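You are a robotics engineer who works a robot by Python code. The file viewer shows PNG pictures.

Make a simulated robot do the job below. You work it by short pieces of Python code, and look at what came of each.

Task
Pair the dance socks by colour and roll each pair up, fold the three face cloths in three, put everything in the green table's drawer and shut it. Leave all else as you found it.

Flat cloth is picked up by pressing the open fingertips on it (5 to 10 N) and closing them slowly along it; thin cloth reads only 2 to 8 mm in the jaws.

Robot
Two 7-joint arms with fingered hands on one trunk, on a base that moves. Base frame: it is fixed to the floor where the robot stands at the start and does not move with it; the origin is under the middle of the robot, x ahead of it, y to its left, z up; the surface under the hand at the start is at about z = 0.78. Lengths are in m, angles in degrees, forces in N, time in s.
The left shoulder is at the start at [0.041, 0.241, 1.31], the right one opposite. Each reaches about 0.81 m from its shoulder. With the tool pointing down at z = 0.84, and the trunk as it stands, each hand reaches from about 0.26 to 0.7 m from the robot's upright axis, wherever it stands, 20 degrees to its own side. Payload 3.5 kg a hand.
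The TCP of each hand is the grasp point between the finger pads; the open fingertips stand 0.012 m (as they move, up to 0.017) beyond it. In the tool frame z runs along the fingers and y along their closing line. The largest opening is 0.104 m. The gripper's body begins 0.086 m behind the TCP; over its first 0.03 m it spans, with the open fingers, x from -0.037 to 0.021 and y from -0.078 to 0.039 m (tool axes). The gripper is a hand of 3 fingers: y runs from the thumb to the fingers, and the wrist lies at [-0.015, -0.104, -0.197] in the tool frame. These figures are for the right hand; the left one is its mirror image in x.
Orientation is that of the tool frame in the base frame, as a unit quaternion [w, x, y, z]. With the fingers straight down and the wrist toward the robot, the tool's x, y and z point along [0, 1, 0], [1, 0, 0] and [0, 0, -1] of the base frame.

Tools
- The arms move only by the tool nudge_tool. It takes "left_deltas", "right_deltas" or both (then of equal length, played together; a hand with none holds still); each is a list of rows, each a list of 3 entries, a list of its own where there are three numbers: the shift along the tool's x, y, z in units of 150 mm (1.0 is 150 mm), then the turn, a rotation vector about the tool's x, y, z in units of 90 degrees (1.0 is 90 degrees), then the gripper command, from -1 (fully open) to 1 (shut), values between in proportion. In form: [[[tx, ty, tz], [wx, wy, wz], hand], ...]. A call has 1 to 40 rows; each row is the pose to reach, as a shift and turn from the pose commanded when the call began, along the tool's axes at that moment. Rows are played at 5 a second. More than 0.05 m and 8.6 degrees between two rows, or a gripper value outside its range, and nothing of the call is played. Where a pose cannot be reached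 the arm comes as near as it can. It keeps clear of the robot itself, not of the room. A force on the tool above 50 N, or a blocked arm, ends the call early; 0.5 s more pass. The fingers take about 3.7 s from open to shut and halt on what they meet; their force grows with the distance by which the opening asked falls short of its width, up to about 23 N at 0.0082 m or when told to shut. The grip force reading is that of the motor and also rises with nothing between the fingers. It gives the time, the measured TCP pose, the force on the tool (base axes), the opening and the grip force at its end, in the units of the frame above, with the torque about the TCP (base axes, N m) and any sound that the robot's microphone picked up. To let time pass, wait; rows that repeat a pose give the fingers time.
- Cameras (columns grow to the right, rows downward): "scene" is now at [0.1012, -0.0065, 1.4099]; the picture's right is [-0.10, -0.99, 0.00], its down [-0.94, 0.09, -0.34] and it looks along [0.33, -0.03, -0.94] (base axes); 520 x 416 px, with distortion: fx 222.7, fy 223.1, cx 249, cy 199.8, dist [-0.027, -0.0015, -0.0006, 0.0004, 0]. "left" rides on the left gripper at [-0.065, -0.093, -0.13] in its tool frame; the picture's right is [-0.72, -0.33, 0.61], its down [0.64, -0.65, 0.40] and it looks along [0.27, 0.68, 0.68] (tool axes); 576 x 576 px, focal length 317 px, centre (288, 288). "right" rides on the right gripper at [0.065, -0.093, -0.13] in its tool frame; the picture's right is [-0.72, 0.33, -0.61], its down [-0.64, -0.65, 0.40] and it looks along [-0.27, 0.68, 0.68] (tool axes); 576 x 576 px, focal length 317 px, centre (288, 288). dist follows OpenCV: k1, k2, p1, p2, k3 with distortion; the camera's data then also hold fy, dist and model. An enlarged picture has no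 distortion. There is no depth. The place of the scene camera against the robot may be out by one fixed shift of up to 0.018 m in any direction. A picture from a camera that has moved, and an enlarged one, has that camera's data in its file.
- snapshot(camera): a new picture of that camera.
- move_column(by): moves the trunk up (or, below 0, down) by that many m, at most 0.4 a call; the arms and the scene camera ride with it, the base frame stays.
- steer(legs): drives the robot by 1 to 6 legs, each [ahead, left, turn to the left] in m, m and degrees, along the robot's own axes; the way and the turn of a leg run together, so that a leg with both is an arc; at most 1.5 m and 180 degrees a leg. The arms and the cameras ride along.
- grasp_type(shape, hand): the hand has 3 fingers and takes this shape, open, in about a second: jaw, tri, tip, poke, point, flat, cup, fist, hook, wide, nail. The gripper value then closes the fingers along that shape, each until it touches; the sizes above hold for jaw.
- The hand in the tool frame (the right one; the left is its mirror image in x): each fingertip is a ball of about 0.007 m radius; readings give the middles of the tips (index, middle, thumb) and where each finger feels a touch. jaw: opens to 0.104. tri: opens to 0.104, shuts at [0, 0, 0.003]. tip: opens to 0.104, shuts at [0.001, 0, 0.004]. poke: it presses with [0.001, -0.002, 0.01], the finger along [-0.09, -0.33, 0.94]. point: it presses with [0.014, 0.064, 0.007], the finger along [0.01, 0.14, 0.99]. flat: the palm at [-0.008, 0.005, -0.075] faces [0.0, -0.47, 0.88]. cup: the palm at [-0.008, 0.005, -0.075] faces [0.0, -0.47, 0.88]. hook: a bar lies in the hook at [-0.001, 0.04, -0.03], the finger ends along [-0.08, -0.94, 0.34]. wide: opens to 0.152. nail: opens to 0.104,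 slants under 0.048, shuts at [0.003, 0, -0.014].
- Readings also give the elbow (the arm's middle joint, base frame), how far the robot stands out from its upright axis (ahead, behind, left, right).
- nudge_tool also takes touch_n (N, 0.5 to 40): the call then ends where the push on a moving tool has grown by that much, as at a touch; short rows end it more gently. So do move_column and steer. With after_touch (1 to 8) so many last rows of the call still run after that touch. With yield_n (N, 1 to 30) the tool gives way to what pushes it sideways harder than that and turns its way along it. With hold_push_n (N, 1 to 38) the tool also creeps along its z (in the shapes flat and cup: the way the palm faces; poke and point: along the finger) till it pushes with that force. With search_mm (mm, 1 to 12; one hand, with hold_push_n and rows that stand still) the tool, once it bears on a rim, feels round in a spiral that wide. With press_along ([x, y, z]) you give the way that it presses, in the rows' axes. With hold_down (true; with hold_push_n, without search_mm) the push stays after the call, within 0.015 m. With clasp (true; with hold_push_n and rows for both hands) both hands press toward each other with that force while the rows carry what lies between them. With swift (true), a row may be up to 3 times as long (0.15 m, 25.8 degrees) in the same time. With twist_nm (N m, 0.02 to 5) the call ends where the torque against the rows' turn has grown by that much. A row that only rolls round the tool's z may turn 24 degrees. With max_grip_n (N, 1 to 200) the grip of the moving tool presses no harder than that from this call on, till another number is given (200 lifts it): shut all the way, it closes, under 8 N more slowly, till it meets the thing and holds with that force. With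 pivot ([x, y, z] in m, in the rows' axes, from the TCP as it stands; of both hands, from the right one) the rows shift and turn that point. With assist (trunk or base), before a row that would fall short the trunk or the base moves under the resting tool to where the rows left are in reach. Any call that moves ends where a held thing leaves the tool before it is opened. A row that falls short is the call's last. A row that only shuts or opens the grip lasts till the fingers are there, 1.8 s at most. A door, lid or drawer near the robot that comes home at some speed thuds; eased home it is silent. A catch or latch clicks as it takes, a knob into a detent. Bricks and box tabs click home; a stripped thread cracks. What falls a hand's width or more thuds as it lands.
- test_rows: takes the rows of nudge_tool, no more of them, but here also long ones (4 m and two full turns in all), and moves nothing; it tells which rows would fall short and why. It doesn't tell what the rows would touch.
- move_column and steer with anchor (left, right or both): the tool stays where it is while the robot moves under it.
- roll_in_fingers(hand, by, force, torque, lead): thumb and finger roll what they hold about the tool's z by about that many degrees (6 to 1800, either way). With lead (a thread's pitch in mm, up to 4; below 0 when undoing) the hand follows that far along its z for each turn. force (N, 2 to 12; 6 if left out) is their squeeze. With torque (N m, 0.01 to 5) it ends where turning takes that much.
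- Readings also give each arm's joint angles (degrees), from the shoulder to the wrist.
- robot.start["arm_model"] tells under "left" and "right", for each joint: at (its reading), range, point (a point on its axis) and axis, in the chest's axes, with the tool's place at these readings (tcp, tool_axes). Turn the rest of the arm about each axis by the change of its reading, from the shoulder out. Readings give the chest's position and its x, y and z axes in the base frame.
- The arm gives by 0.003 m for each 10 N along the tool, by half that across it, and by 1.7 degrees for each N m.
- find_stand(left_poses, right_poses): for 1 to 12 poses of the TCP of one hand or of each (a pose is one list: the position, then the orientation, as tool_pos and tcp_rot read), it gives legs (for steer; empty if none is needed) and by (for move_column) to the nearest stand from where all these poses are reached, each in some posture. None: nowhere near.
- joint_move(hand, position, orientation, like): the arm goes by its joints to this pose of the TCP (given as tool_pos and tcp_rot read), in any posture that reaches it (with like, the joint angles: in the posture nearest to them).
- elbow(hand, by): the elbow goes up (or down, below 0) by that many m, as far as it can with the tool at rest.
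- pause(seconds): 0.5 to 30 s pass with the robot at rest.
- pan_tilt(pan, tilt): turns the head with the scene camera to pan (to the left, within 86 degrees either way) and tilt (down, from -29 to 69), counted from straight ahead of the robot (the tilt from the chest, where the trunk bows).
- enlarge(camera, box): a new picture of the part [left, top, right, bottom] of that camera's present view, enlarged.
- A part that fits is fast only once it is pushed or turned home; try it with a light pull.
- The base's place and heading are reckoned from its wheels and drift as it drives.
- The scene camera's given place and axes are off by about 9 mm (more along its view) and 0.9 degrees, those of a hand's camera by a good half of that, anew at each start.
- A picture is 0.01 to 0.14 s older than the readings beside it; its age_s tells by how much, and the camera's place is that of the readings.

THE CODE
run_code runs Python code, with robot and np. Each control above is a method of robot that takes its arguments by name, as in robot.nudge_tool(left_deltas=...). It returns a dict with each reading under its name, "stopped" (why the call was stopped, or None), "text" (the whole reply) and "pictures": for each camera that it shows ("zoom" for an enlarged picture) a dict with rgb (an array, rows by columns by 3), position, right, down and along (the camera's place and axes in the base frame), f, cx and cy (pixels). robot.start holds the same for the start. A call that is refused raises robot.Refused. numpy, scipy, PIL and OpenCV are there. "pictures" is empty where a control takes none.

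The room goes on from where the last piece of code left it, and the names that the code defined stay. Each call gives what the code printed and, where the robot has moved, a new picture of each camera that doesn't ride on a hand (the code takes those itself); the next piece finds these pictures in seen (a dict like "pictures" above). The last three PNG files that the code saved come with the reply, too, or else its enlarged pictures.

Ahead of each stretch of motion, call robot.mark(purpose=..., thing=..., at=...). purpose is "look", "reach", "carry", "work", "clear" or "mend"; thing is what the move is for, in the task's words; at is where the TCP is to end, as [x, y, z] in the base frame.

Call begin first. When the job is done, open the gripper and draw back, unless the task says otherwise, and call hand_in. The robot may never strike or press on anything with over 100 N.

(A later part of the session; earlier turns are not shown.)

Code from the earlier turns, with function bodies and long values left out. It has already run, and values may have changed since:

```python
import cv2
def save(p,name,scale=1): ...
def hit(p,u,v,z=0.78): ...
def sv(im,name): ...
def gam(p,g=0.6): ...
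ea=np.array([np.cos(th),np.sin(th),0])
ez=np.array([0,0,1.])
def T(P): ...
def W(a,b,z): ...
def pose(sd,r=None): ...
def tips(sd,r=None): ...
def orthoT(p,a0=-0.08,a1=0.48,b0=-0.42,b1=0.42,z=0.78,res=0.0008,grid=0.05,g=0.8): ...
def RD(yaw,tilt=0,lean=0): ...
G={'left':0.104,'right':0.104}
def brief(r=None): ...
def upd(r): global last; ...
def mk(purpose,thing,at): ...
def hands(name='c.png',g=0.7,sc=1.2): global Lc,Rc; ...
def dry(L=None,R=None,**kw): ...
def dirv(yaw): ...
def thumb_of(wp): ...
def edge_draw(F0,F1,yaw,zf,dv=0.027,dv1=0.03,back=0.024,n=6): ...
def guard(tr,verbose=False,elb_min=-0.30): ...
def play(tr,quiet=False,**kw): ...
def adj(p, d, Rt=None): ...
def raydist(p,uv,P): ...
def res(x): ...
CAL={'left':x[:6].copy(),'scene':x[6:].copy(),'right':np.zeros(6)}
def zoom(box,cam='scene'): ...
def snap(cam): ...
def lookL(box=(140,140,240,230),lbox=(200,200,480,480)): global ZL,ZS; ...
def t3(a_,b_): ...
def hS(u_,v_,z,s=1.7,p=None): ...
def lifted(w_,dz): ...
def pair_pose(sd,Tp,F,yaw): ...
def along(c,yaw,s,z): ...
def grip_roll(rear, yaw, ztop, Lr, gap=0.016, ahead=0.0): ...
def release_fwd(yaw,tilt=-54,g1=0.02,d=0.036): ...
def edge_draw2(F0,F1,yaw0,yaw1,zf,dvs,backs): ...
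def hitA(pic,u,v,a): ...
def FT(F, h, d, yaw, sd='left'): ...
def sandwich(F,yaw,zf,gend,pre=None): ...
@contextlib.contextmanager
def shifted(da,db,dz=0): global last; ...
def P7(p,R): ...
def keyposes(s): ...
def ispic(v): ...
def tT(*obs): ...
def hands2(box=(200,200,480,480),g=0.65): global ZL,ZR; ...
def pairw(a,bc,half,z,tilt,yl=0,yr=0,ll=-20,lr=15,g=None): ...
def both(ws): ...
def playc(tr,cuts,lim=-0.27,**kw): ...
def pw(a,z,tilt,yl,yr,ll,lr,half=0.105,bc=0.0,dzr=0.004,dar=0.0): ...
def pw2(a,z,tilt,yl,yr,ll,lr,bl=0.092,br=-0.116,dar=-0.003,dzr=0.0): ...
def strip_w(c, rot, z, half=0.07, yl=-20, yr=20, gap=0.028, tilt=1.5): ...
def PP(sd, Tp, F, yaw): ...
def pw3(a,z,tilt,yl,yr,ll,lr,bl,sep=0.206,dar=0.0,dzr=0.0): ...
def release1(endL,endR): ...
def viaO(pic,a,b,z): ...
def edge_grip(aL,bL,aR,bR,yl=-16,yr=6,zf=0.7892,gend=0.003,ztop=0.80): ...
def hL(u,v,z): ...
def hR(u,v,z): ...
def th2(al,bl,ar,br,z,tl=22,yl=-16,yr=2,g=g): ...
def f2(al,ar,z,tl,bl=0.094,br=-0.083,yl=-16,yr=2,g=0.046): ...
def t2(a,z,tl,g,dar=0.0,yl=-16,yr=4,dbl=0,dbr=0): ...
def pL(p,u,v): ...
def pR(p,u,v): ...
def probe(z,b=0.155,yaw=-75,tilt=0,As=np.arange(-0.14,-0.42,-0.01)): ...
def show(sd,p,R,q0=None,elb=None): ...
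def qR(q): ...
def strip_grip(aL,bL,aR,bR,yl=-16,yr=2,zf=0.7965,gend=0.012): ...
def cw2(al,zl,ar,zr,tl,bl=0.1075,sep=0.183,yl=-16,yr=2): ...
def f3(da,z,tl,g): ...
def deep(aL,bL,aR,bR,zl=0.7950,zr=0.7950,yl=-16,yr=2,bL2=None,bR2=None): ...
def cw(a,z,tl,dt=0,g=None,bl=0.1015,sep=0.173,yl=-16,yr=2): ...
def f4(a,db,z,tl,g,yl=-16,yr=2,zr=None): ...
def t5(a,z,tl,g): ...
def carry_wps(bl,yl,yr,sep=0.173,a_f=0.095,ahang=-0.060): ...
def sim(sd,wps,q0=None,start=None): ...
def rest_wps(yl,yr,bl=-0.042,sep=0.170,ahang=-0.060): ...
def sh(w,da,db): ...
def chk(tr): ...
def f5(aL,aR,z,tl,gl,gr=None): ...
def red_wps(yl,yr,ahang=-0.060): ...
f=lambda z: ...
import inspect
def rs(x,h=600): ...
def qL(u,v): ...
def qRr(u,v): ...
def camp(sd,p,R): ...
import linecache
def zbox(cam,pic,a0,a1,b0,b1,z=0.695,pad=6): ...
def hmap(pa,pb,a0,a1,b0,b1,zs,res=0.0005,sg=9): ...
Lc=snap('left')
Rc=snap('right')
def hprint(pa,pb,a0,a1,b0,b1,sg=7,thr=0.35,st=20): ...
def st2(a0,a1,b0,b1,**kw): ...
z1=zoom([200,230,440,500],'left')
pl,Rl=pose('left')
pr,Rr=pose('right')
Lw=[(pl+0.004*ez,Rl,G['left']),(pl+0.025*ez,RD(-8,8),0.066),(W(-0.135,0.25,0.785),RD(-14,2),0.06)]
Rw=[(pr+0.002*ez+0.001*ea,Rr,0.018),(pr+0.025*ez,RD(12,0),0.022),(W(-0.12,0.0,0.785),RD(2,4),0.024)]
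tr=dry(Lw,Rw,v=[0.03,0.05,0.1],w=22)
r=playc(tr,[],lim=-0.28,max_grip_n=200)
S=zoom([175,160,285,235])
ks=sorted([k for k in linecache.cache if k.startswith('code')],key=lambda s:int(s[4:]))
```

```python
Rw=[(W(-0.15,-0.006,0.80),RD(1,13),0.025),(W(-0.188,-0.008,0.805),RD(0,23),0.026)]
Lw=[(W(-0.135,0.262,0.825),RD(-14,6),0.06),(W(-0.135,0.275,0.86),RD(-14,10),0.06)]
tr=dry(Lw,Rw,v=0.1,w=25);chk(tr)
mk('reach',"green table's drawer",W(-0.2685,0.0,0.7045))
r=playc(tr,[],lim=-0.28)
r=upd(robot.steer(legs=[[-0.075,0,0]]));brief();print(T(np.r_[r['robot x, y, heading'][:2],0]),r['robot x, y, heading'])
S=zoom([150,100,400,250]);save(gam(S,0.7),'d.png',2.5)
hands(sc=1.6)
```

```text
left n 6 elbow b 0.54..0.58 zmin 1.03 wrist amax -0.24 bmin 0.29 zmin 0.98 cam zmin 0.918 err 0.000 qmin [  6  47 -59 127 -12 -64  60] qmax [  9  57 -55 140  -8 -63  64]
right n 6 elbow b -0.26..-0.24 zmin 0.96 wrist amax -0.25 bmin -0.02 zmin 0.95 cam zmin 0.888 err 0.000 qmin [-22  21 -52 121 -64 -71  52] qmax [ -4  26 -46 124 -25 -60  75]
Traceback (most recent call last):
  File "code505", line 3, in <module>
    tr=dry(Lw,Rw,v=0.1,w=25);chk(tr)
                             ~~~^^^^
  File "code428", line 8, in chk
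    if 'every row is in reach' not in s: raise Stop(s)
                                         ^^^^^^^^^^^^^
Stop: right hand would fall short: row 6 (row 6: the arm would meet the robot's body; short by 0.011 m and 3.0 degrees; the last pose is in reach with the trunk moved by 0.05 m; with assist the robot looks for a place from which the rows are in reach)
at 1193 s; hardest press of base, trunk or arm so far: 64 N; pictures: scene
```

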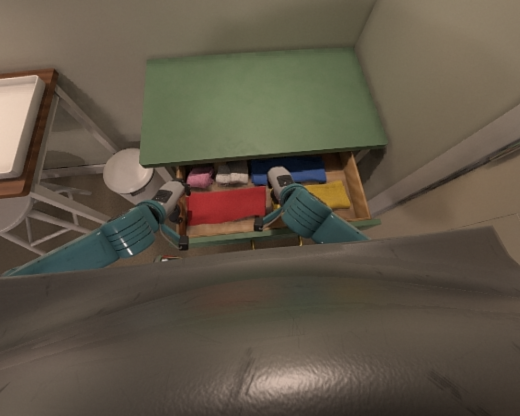

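```python
with shifted(-0.10,0):
    for a,z,t in ((-0.255,0.80,14),(-0.281,0.76,29),(-0.281,0.722,35),(-0.268,0.7045,36),(-0.15,0.7045,36),(-0.027,0.7045,36)):
        show('right',W(a,0,z),RD(0,t))
Rw=[(W(-0.155,-0.004,0.80),RD(1,14),0.026)]
Lw=[(W(-0.125,0.27,0.85),RD(-14,8),0.06)]
tr=dry(Lw,Rw,v=0.1,w=25);chk(tr)
mk('reach',"green table's drawer",W(-0.2685,0.0,0.7045))
r=playc(tr,[],lim=-0.28)
r=upd(robot.steer(legs=[[-0.10,0,0]]));brief();print(T(np.r_[r['robot x, y, heading'][:2],0]),r['robot x, y, heading'])
S=zoom([150,90,400,240]);save(gam(S,0.7),'d.png',2.5)
hands(sc=1.6)
```

```text
r [-0.255 -0.     0.8  ] q [-13, 23, -50, 124, -43, -66, 62] err 0.000 0.0 elb [-0.57 -0.24  0.97] wr [-0.4  -0.02  0.97]
r [-0.281  0.     0.76 ] q [-10, 27, -65, 107, -73, -65, 95] err 0.000 0.0 elb [-0.56 -0.26  0.98] wr [-0.47 -0.02  0.88]
r [-0.281  0.     0.722] q [-4, 25, -74, 92, -81, -71, 111] err 0.000 0.0 elb [-0.53 -0.25  0.97] wr [-0.48 -0.02  0.82]
r [-0.268  0.     0.704] q [-1, 23, -75, 85, -81, -71, 115] err 0.000 0.0 elb [-0.52 -0.24  0.96] wr [-0.47 -0.02  0.8 ]
r [-0.15   0.     0.704] q [10, 19, -67, 78, -74, -58, 113] err 0.000 0.0 elb [-0.46 -0.22  0.96] wr [-0.35 -0.02  0.8 ]
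r [-0.027 -0.     0.704] q [25, 11, -65, 57, -69, -47, 118] err 0.000 0.0 elb [-0.38 -0.18  0.97] wr [-0.23 -0.02  0.8 ]
left n 5 elbow b 0.54..0.57 zmin 1.03 wrist amax -0.24 bmin 0.30 zmin 0.98 cam zmin 0.918 err 0.000 qmin [  9  47 -59 127  -8 -65  60] qmax [  9  54 -55 137  -8 -63  62]
right n 5 elbow b -0.25..-0.23 zmin 0.96 wrist amax -0.24 bmin -0.02 zmin 0.97 cam zmin 0.904 err 0.000 qmin [-13  21 -49 120 -43 -71  52] qmax [ -4  24 -46 124 -25 -65  61]
elbow -0.248 [-13, 24, -50, 124, -42, -66, 61]
t 1194.5 stopped: None
  l T [-0.1246  0.2699  0.8504] yaw -14 zt [ 0.13 -0.03 -0.99] F [0.6, 0.6, -0.6] gap 0.0607 gf 0.1 elb [-0.37  0.57  1.06] q [10, 54, -56, 137, -7, -65, 62]
  r T [-0.1552 -0.0042  0.8001] yaw 1 zt [ 0.24  0.   -0.97] F [0.2, 1.6, -1.0] gap 0.0258 gf 0.1 elb [-0.47 -0.25  0.97] q [-13, 24, -50, 124, -42, -66, 61]
   > left joints allow a turn about the tool's z of: [300.0, -90.0]
   > right joints allow a turn about the tool's z of: [10.0, -300.0]
   > hardest press of base, trunk or arm so far: 64 N
   > stops so far: 2
t 1195.9 stopped: None
  l T [-0.2233  0.269   0.8505] yaw -14 zt [ 0.13 -0.03 -0.99] F [0.8, 0.8, -0.8] gap 0.0607 gf 0.0 elb [-0.47  0.57  1.06] q [10, 54, -56, 137, -7, -65, 62]
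  r T [-0.2543 -0.0048  0.8004] yaw 1 zt [ 0.24  0.   -0.97] F [-0.1, 1.3, -0.3] gap 0.026 gf 0.1 elb [-0.57 -0.25  0.97] q [-13, 24, -50, 124, -42, -66, 61]
   > hardest press of base, trunk or arm so far: 64 N
   > stops so far: 2
[-0.55109186  0.08918557  0.        ] [-0.2447, 0.1245, -10.2]
at 1196 s; hardest press of base, trunk or arm so far: 64 N; pictures: scene, d.png, c.png
```

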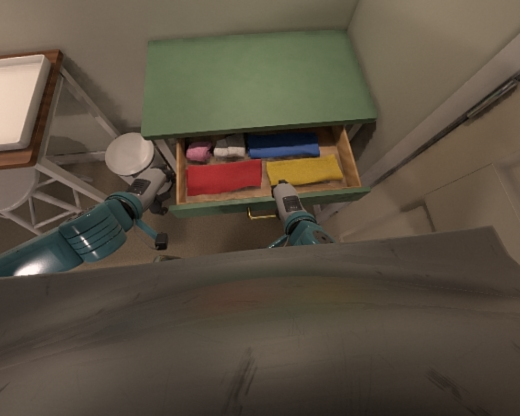

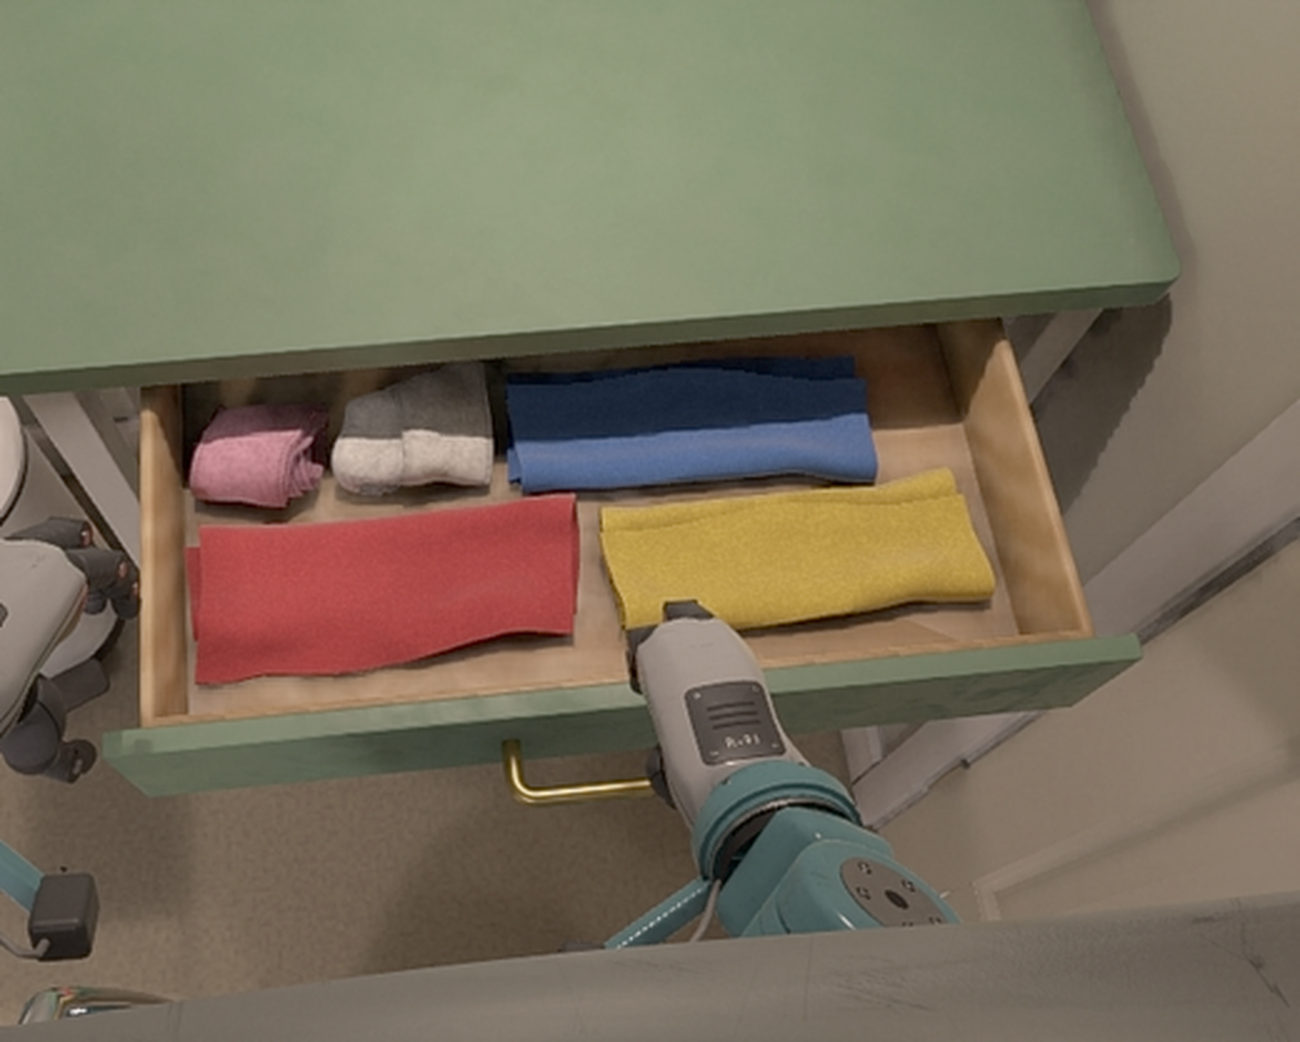

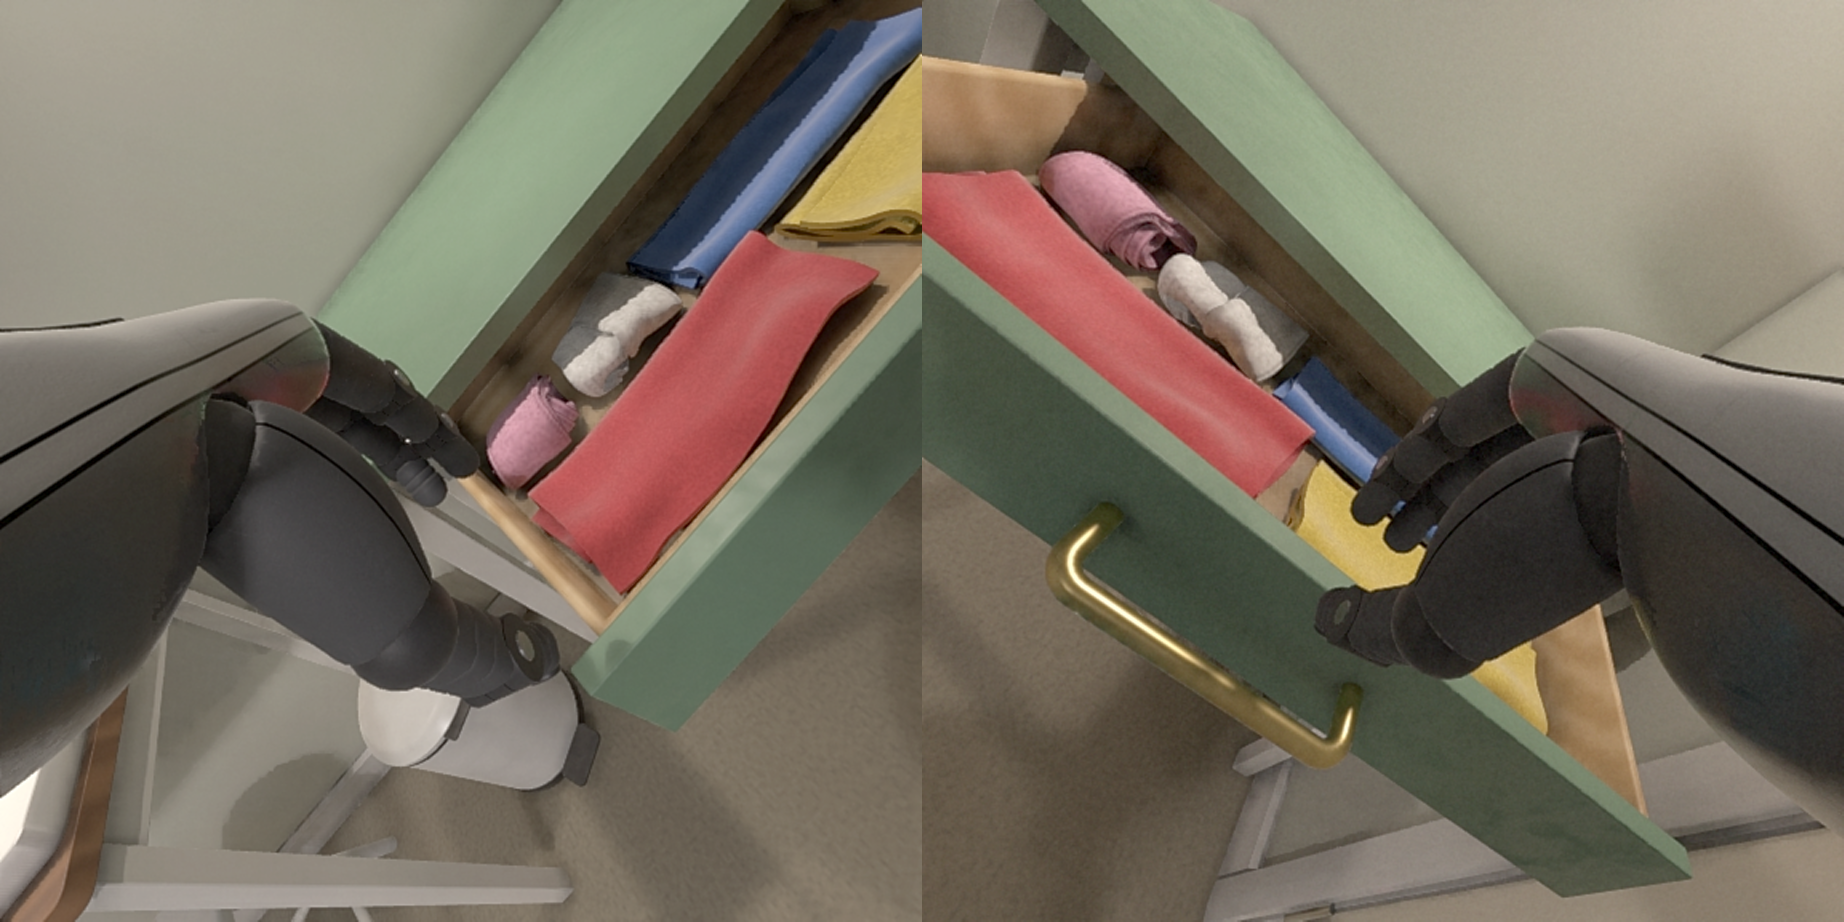

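```python
S=zoom([170,120,360,215]);sv(orthoT(S,-0.29,0.07,-0.29,0.30,0.686,0.0004,0.02),'d.png')
for u,v in [(1092,605),(1180,665),(1290,738)]: print('bar R',T(hit(Rc,(u-922)/1.6,v/1.6,0.709)).round(4))
S2=zoom([150,90,400,240])
for u,v in [(545,796),(600,792),(640,788)]: print('bar S',T(hit(S2,u/2.5,v/2.5,0.709)).round(4))
for u,v in [(1000,298),(1200,468),(1600,805)]: print('panel top front edge',T(hit(Rc,(u-922)/1.6,(v+22)/1.6,0.757)).round(4))
```

```text
bar R [-0.2696  0.0527  0.709 ]
bar R [-0.2699  0.0127  0.709 ]
bar R [-0.2696 -0.0436  0.709 ]
bar S [-0.2659  0.0574  0.709 ]
bar S [-0.2667  0.0254  0.709 ]
bar S [-0.2667  0.002   0.709 ]
panel top front edge [-0.2334  0.1386  0.757 ]
panel top front edge [-0.2377  0.0518  0.757 ]
panel top front edge [-0.2484 -0.1939  0.757 ]
at 1196 s; hardest press of base, trunk or arm so far: 64 N; pictures: d.png
```

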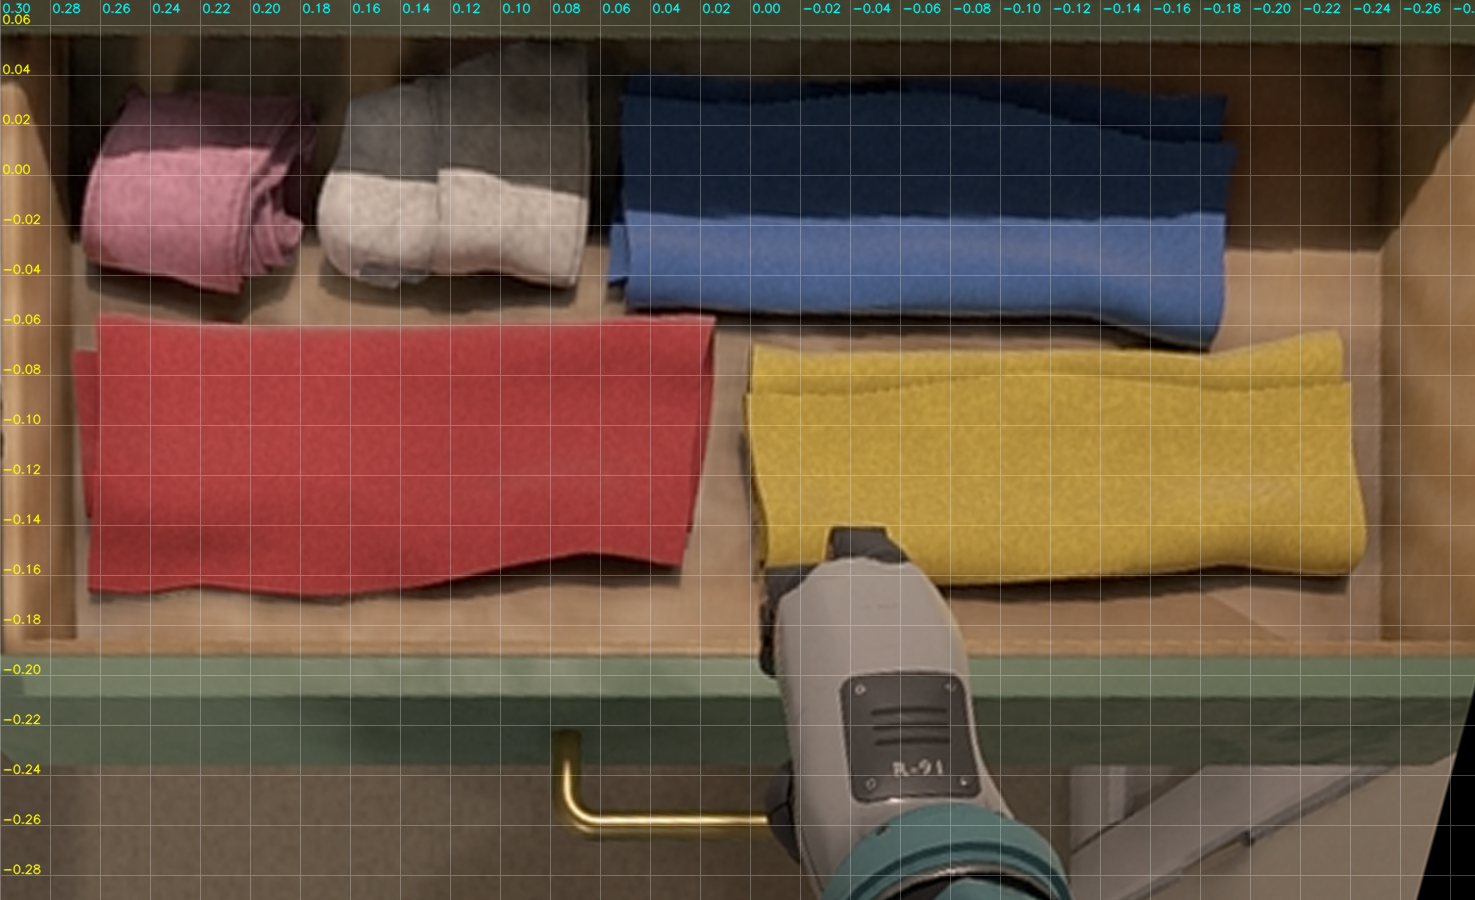

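```python
p0=robot.start['pictures']['scene']
try: p0=adj(p0,CAL['scene'])
except Exception as e: print(e)
sv(orthoT(p0,-0.05,0.48,-0.42,0.42,0.783,0.0006,0.05),'d.png')
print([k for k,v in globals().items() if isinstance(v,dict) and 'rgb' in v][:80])
```

```text
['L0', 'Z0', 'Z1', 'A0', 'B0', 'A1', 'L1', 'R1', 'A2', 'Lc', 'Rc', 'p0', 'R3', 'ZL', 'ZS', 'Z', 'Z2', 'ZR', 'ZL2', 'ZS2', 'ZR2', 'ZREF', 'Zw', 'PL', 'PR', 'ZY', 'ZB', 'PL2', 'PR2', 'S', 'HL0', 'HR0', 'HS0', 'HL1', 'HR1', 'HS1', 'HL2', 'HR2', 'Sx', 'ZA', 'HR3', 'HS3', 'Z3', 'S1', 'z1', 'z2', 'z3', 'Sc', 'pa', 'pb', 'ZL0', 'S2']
at 1196 s; hardest press of base, trunk or arm so far: 64 N; pictures: d.png
```

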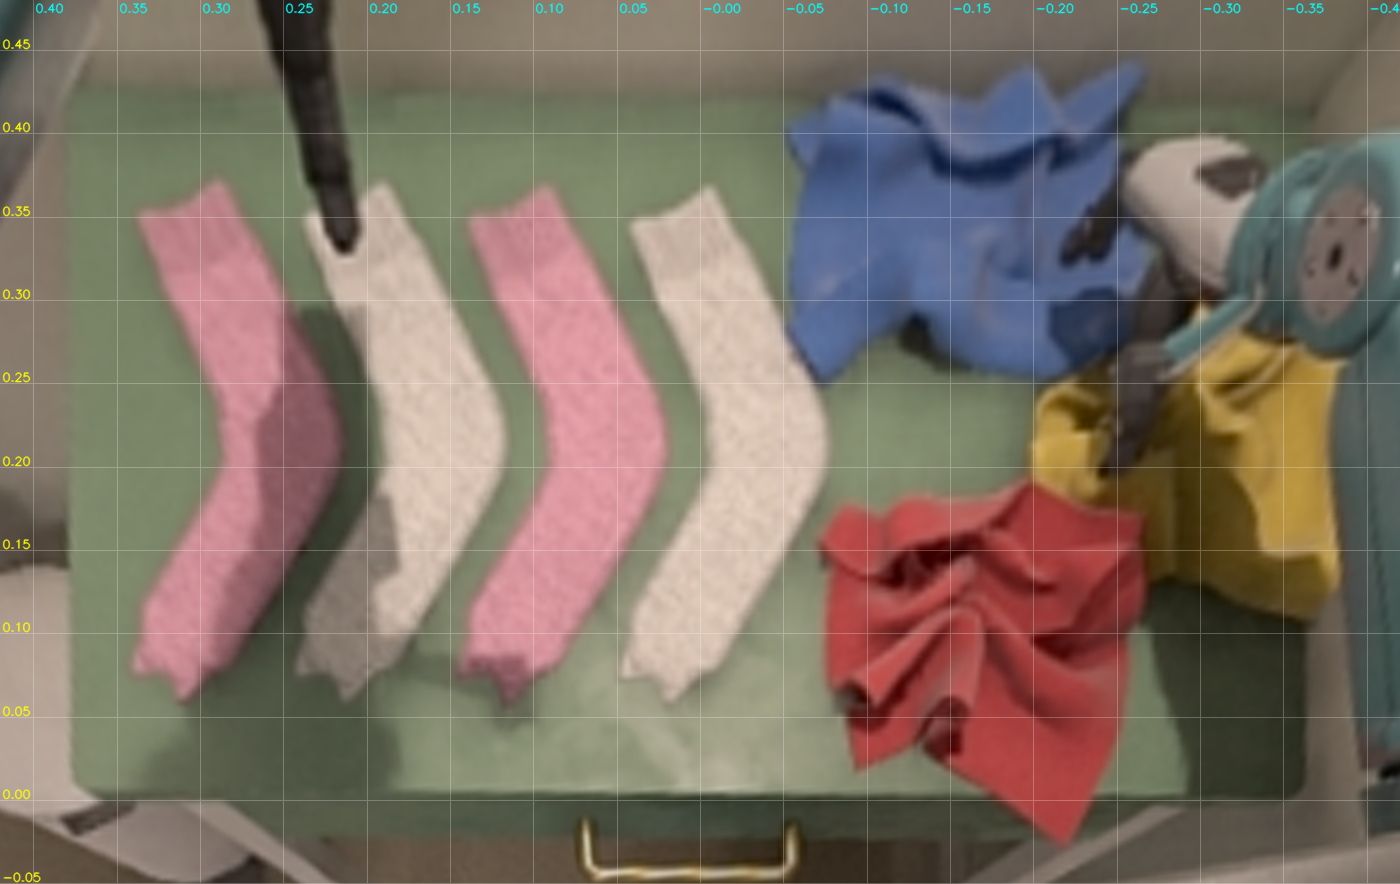

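```python
ims=[]
for k in ('ZY','ZB','ZS','ZS2','HS0','HS1','HS3','Sx','ZA','S1','Zw','ZREF'):
    try:
        im=orthoT(globals()[k],-0.06,0.42,-0.30,0.34,0.783,0.0014,0.05);cv2.putText(im,k,(200,40),cv2.FONT_HERSHEY_SIMPLEX,0.8,(255,255,255),2);ims.append(im)
    except Exception as e: print(k,e)
sv(np.vstack([np.hstack(ims[i:i+4]) for i in range(0,12,4)]),'d.png')
import glob;print(glob.glob('*.png'))
```

```text
['r.png', 'a.png', 'c.png', 'd.png', 'l.png', 'z.png', 'e.png', 'o.png', 'b.png']
at 1196 s; hardest press of base, trunk or arm so far: 64 N; pictures: d.png
```

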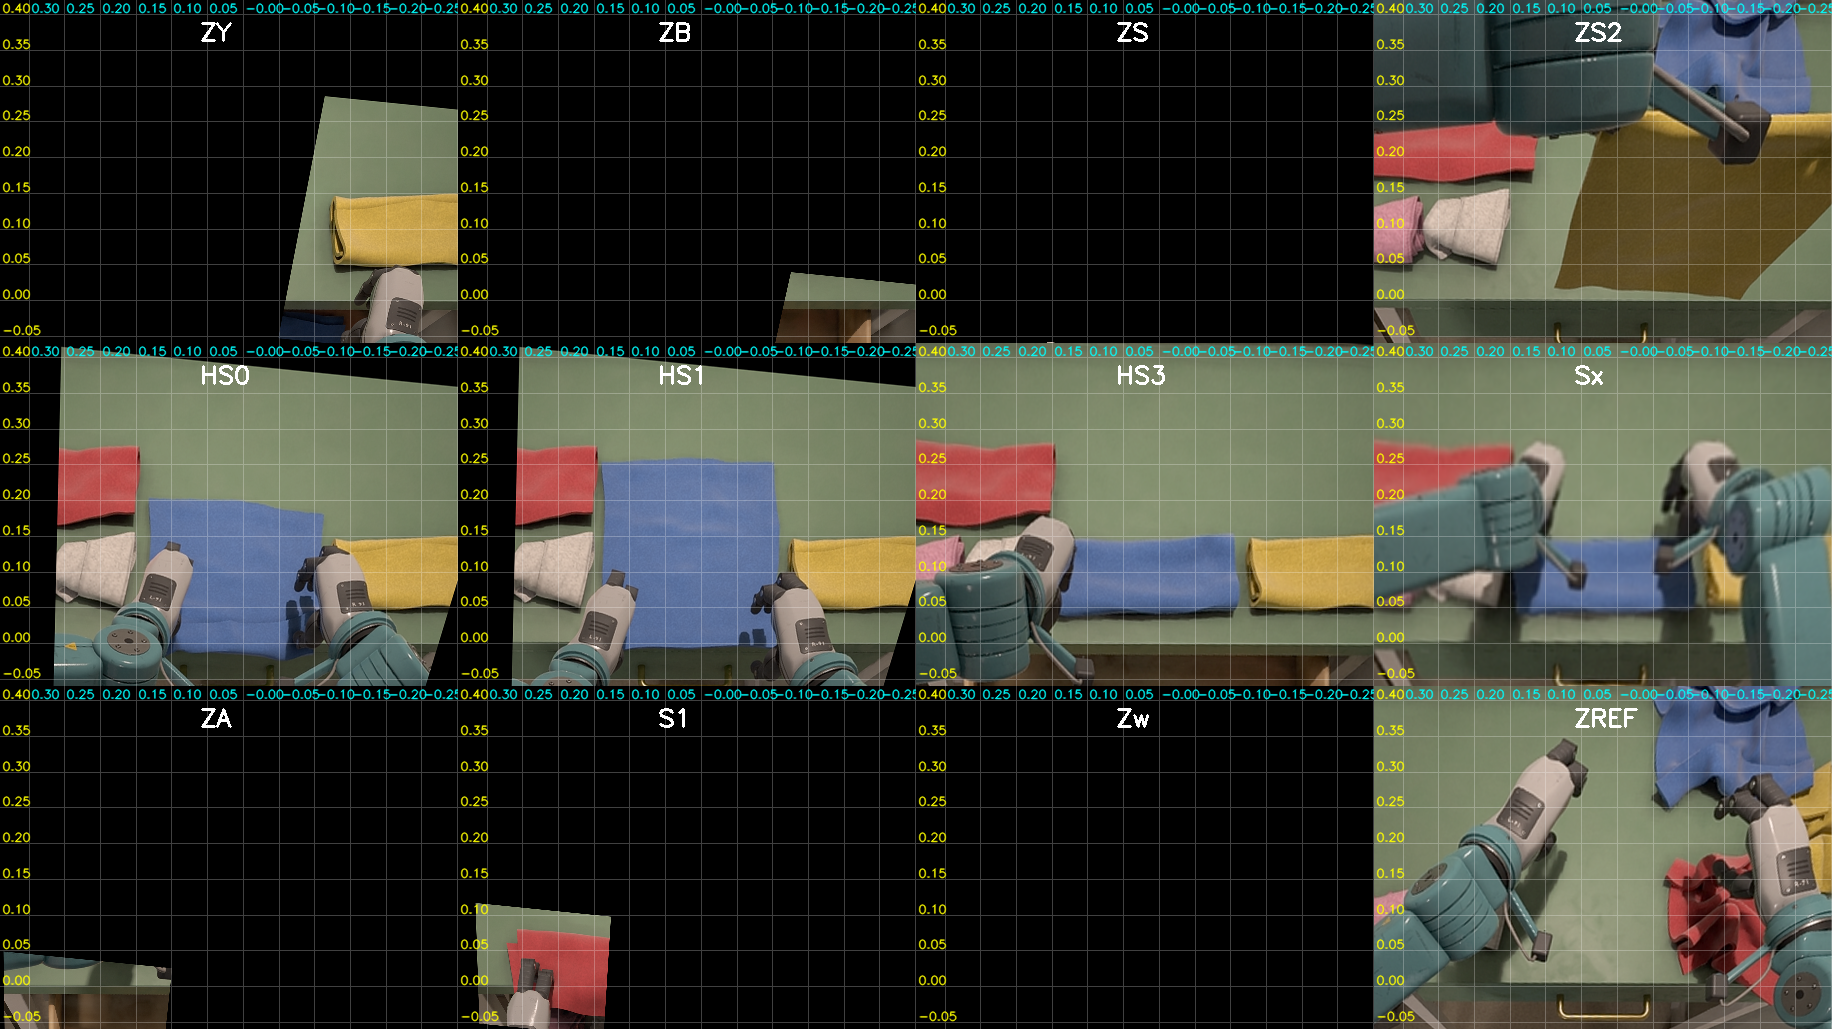

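```python
Y=-6
Lw=[(W(-0.165,0.25,0.81),RD(-10,8),0.074),PP('left',(-0.173,0.735),(-0.074,0.223,0.751),Y),PP('left',(-0.1755,0.6828),(-0.075,0.222,0.7012),Y)]
for w_ in Lw: print(T(w_[0]).round(4),round(w_[2],3))
tr=dry(Lw,None,v=[0.12,0.1,0.05],w=20);chk(tr)
mk('mend','red face cloth top flap',Lw[-1][0])
n=len(tr['left'])
play({'left':tr['left'][:n-4]},quiet=True)
r=play({'left':tr['left'][n-4:]},touch_n=6)
print([T(t).round(4) for t in tips('left')])
hands(sc=1.6)
```

```text
[-0.165  0.25   0.81 ] 0.074
[-0.1239  0.2262  0.7467] 0.086
[-0.1258  0.2253  0.6957] 0.087
left n 14 elbow b 0.45..0.56 zmin 0.98 wrist amax -0.26 bmin 0.25 zmin 0.87 cam zmin 0.807 err 0.000 qmin [ 11  27 -57  89 -22 -65  60] qmax [ 18  52 -56 135  -6 -46  70]
t 1199.9 stopped: None
  l T [-0.125   0.2258  0.6956] yaw -6 zt [ 0.18 -0.02 -0.98] F [0.5, 0.4, 0.7] gap 0.088 gf 0.0 elb [-0.44  0.45  0.98] q [15, 26, -56, 89, -23, -45, 70]
  r T [-0.2543 -0.0048  0.8002] yaw 1 zt [ 0.24  0.   -0.97] F [-0.1, 1.7, -0.2] gap 0.026 gf 0.2 elb [-0.57 -0.25  0.97] q [-13, 24, -50, 124, -42, -66, 61]
   > left joints allow a turn about the tool's z of: [330.0, -70.0]
   > hardest press of base, trunk or arm so far: 64 N
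   > stops so far: 2
[array([-0.0742,  0.2144,  0.7013]), array([-0.0729,  0.2319,  0.7007]), array([-0.1753,  0.2311,  0.6824])]
at 1200 s; hardest press of base, trunk or arm so far: 64 N; pictures: scene, c.png
```

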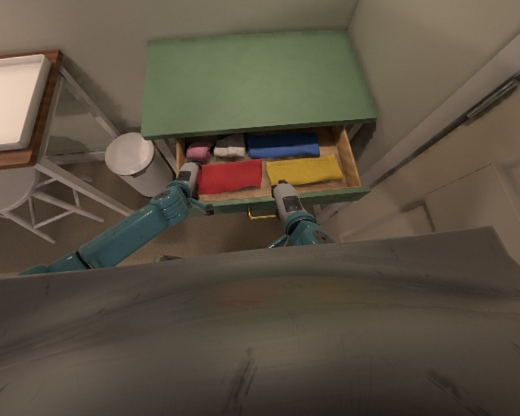

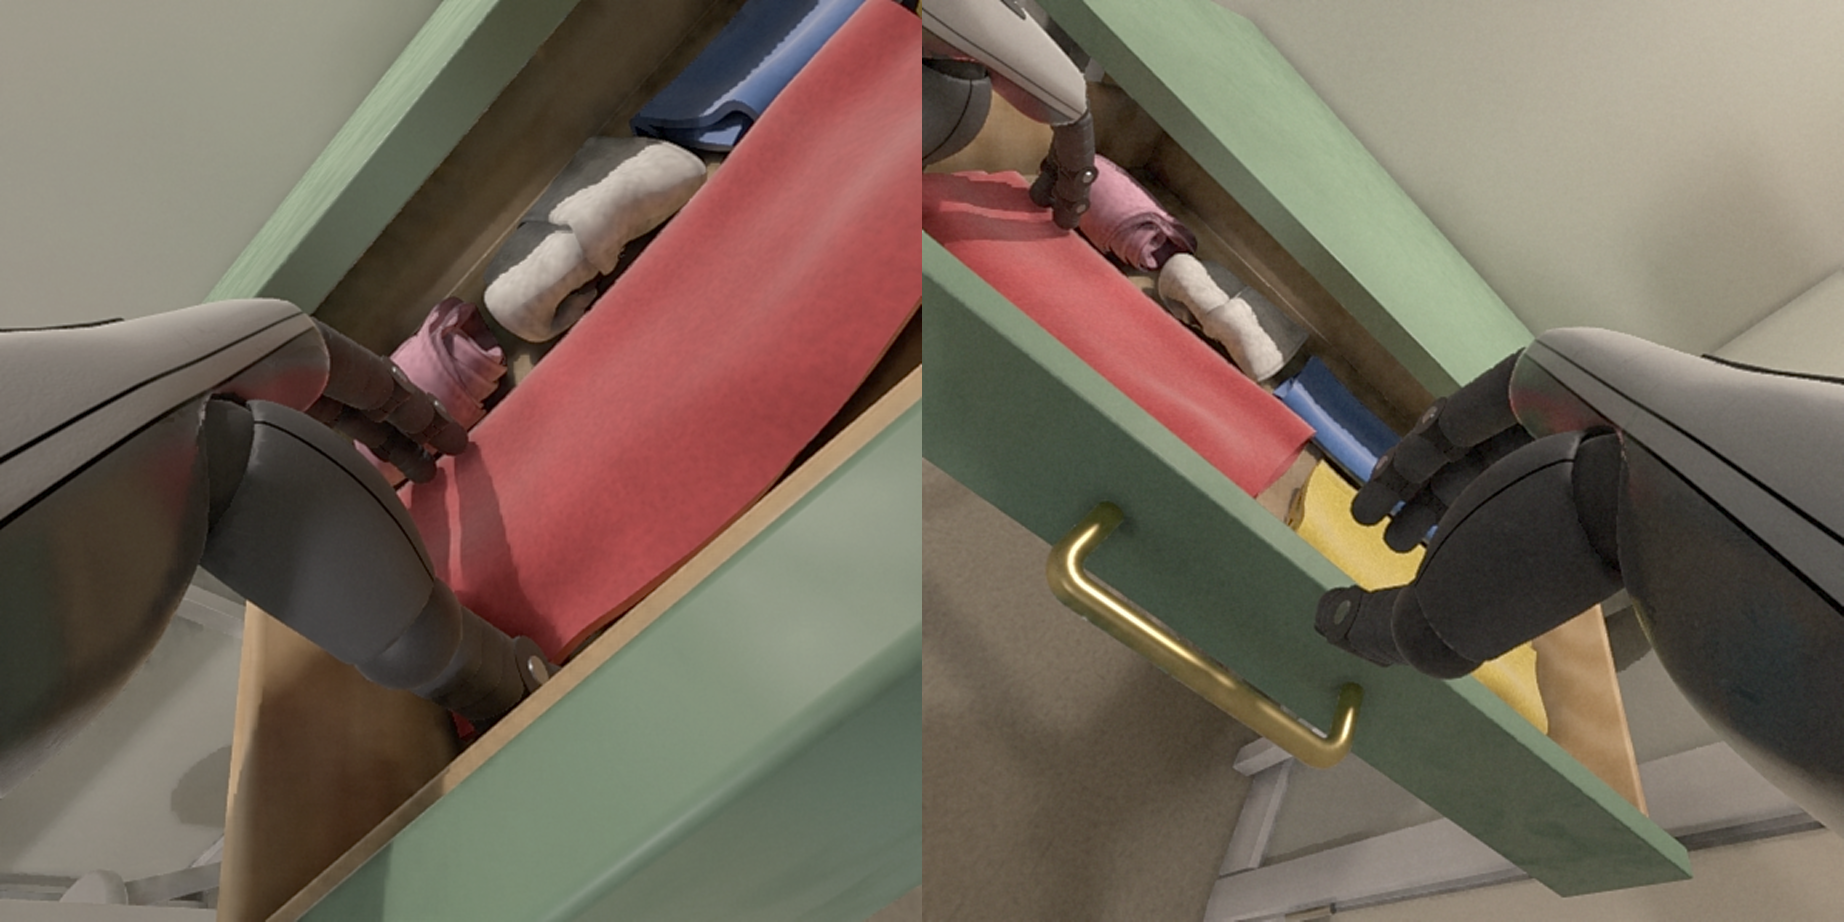

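```python
Lw=[PP('left',(-0.168,0.6822),(-0.073,0.223,0.7025),Y),PP('left',(-0.158,0.685),(-0.072,0.226,0.7035),Y)]
tr=dry(Lw,None,v=0.02,w=15,vg=0.014);chk(tr)
r=play(tr,touch_n=8)
print([T(t).round(4) for t in tips('left')])
Lc=snap('left');z1=zoom([200,220,470,500],'left');S=zoom([180,150,275,205]);z2=zoom([0,80,200,260],'right')
sv(np.hstack([rs(z1),rs(z2),rs(S)]),'c.png')
sv(np.hstack([orthoT(x,-0.2,-0.03,-0.01,0.29,0.686,0.0004,0.02) for x in (Lc,S)]),'d.png')
```

```text
left n 7 elbow b 0.45..0.45 zmin 0.97 wrist amax -0.26 bmin 0.26 zmin 0.87 cam zmin 0.804 err 0.000 qmin [ 14  26 -56  88 -25 -45  70] qmax [ 15  26 -56  89 -23 -44  70]
t 1202.0 stopped: None
  l T [-0.1155  0.2277  0.6976] yaw -6 zt [ 0.2  -0.02 -0.98] F [-0.5, 0.6, -0.7] gap 0.0752 gf 0.0 elb [-0.43  0.45  0.98] q [15, 26, -56, 88, -24, -44, 70]
  r T [-0.2542 -0.0047  0.8002] yaw 1 zt [ 0.24  0.   -0.97] F [0.1, 1.7, -0.3] gap 0.026 gf 0.0 elb [-0.57 -0.25  0.97] q [-13, 24, -50, 124, -42, -66, 61]
   > left joints allow a turn about the tool's z of: [330.0, -70.0]
   > hardest press of base, trunk or arm so far: 64 N
   > stops so far: 2
[array([-0.0734,  0.2172,  0.7023]), array([-0.0701,  0.2335,  0.7019]), array([-0.1577,  0.2315,  0.6854])]
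at 1202 s; hardest press of base, trunk or arm so far: 64 N; pictures: scene, c.png, d.png
```

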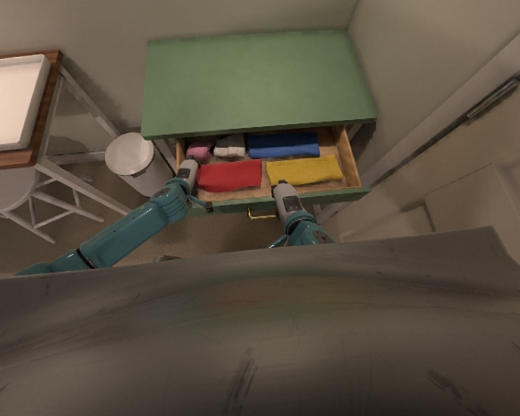

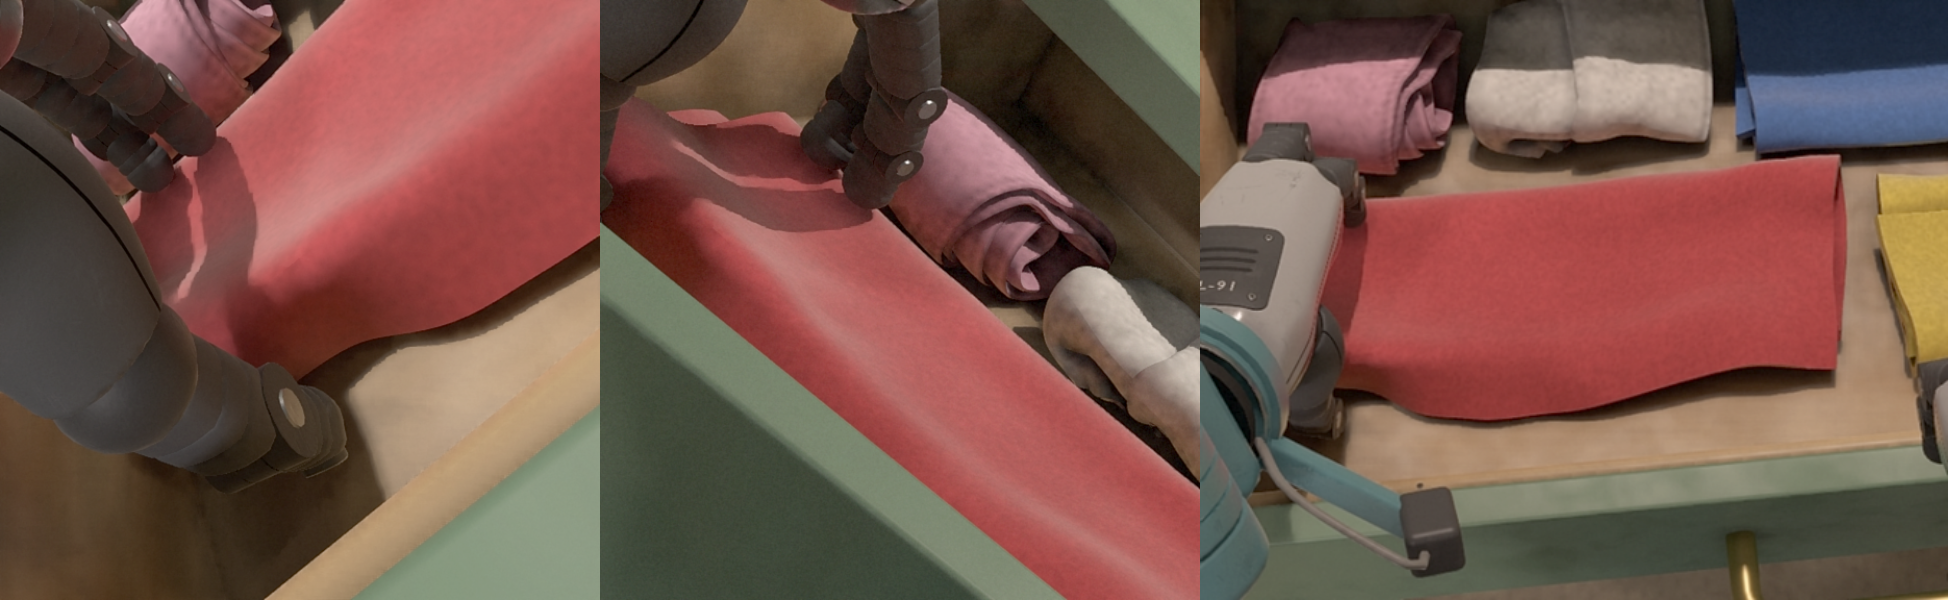

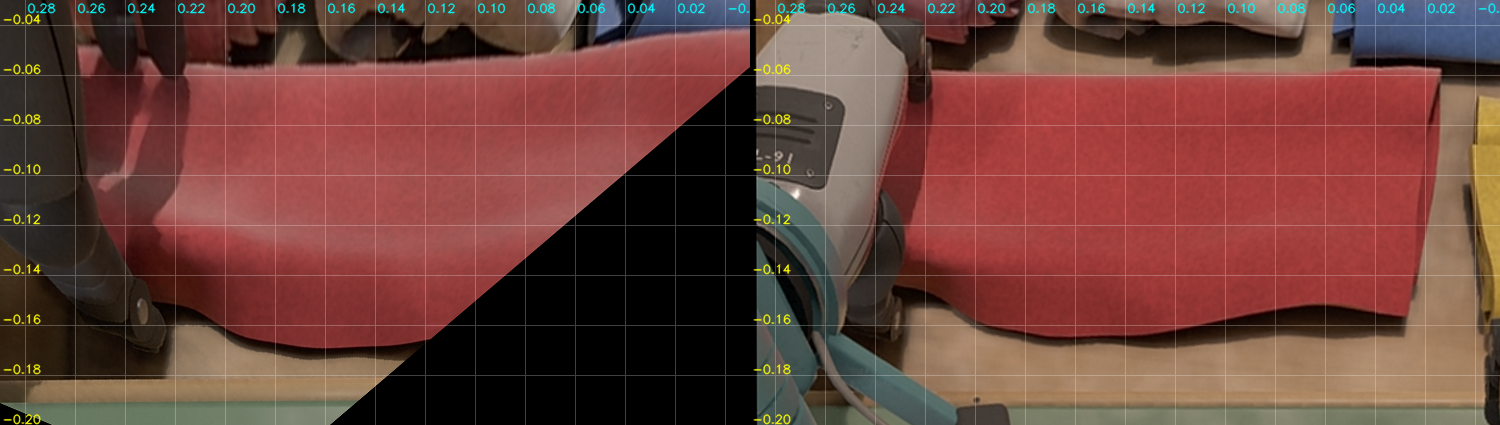

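```python
Lw=[PP('left',(-0.152,0.6845),(-0.085,0.226,0.7015),Y),PP('left',(-0.149,0.6875),(-0.102,0.228,0.6990),Y)]
for w_ in Lw: print(T(w_[0]).round(4),round(w_[2],3))
tr=dry(Lw,None,v=0.03,w=15,vg=0.02);chk(tr)
r=play(tr,touch_n=8)
print([T(t).round(4) for t in tips('left')])
Lc=snap('left');Rc=snap('right');z1=zoom([200,220,470,500],'left');S=zoom([180,150,275,205]);z2=zoom([0,80,130,200],'right')
sv(np.hstack([rs(z1),rs(z2),rs(S)]),'c.png')
sv(np.hstack([orthoT(x,-0.2,-0.03,-0.01,0.29,0.686,0.0004,0.02) for x in (Lc,S)]),'d.png')
```

```text
[-0.1193  0.2276  0.6967] 0.054
[-0.1262  0.2285  0.6969] 0.033
left n 11 elbow b 0.44..0.45 zmin 0.97 wrist amax -0.26 bmin 0.26 zmin 0.86 cam zmin 0.800 err 0.000 qmin [ 12  26 -55  88 -29 -44  70] qmax [ 15  26 -55  89 -24 -43  73]
t 1204.7 stopped: None
  l T [-0.1262  0.2289  0.6974] yaw -6 zt [ 0.24 -0.02 -0.97] F [0.6, 0.5, 0.1] gap 0.0334 gf 5.7 elb [-0.45  0.45  0.97] q [13, 26, -56, 89, -30, -44, 74]
  r T [-0.2543 -0.0048  0.8002] yaw 1 zt [ 0.24  0.   -0.97] F [0.1, 1.3, -0.1] gap 0.026 gf 0.0 elb [-0.57 -0.25  0.97] q [-13, 24, -50, 124, -42, -66, 61]
   > left joints allow a turn about the tool's z of: [330.0, -70.0]
   > hardest press of base, trunk or arm so far: 64 N
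   > stops so far: 2
[array([-0.1058,  0.2202,  0.6985]), array([-0.0999,  0.2378,  0.6993]), array([-0.1451,  0.2309,  0.6905])]
at 1205 s; hardest press of base, trunk or arm so far: 64 N; pictures: scene, c.png, d.png
```

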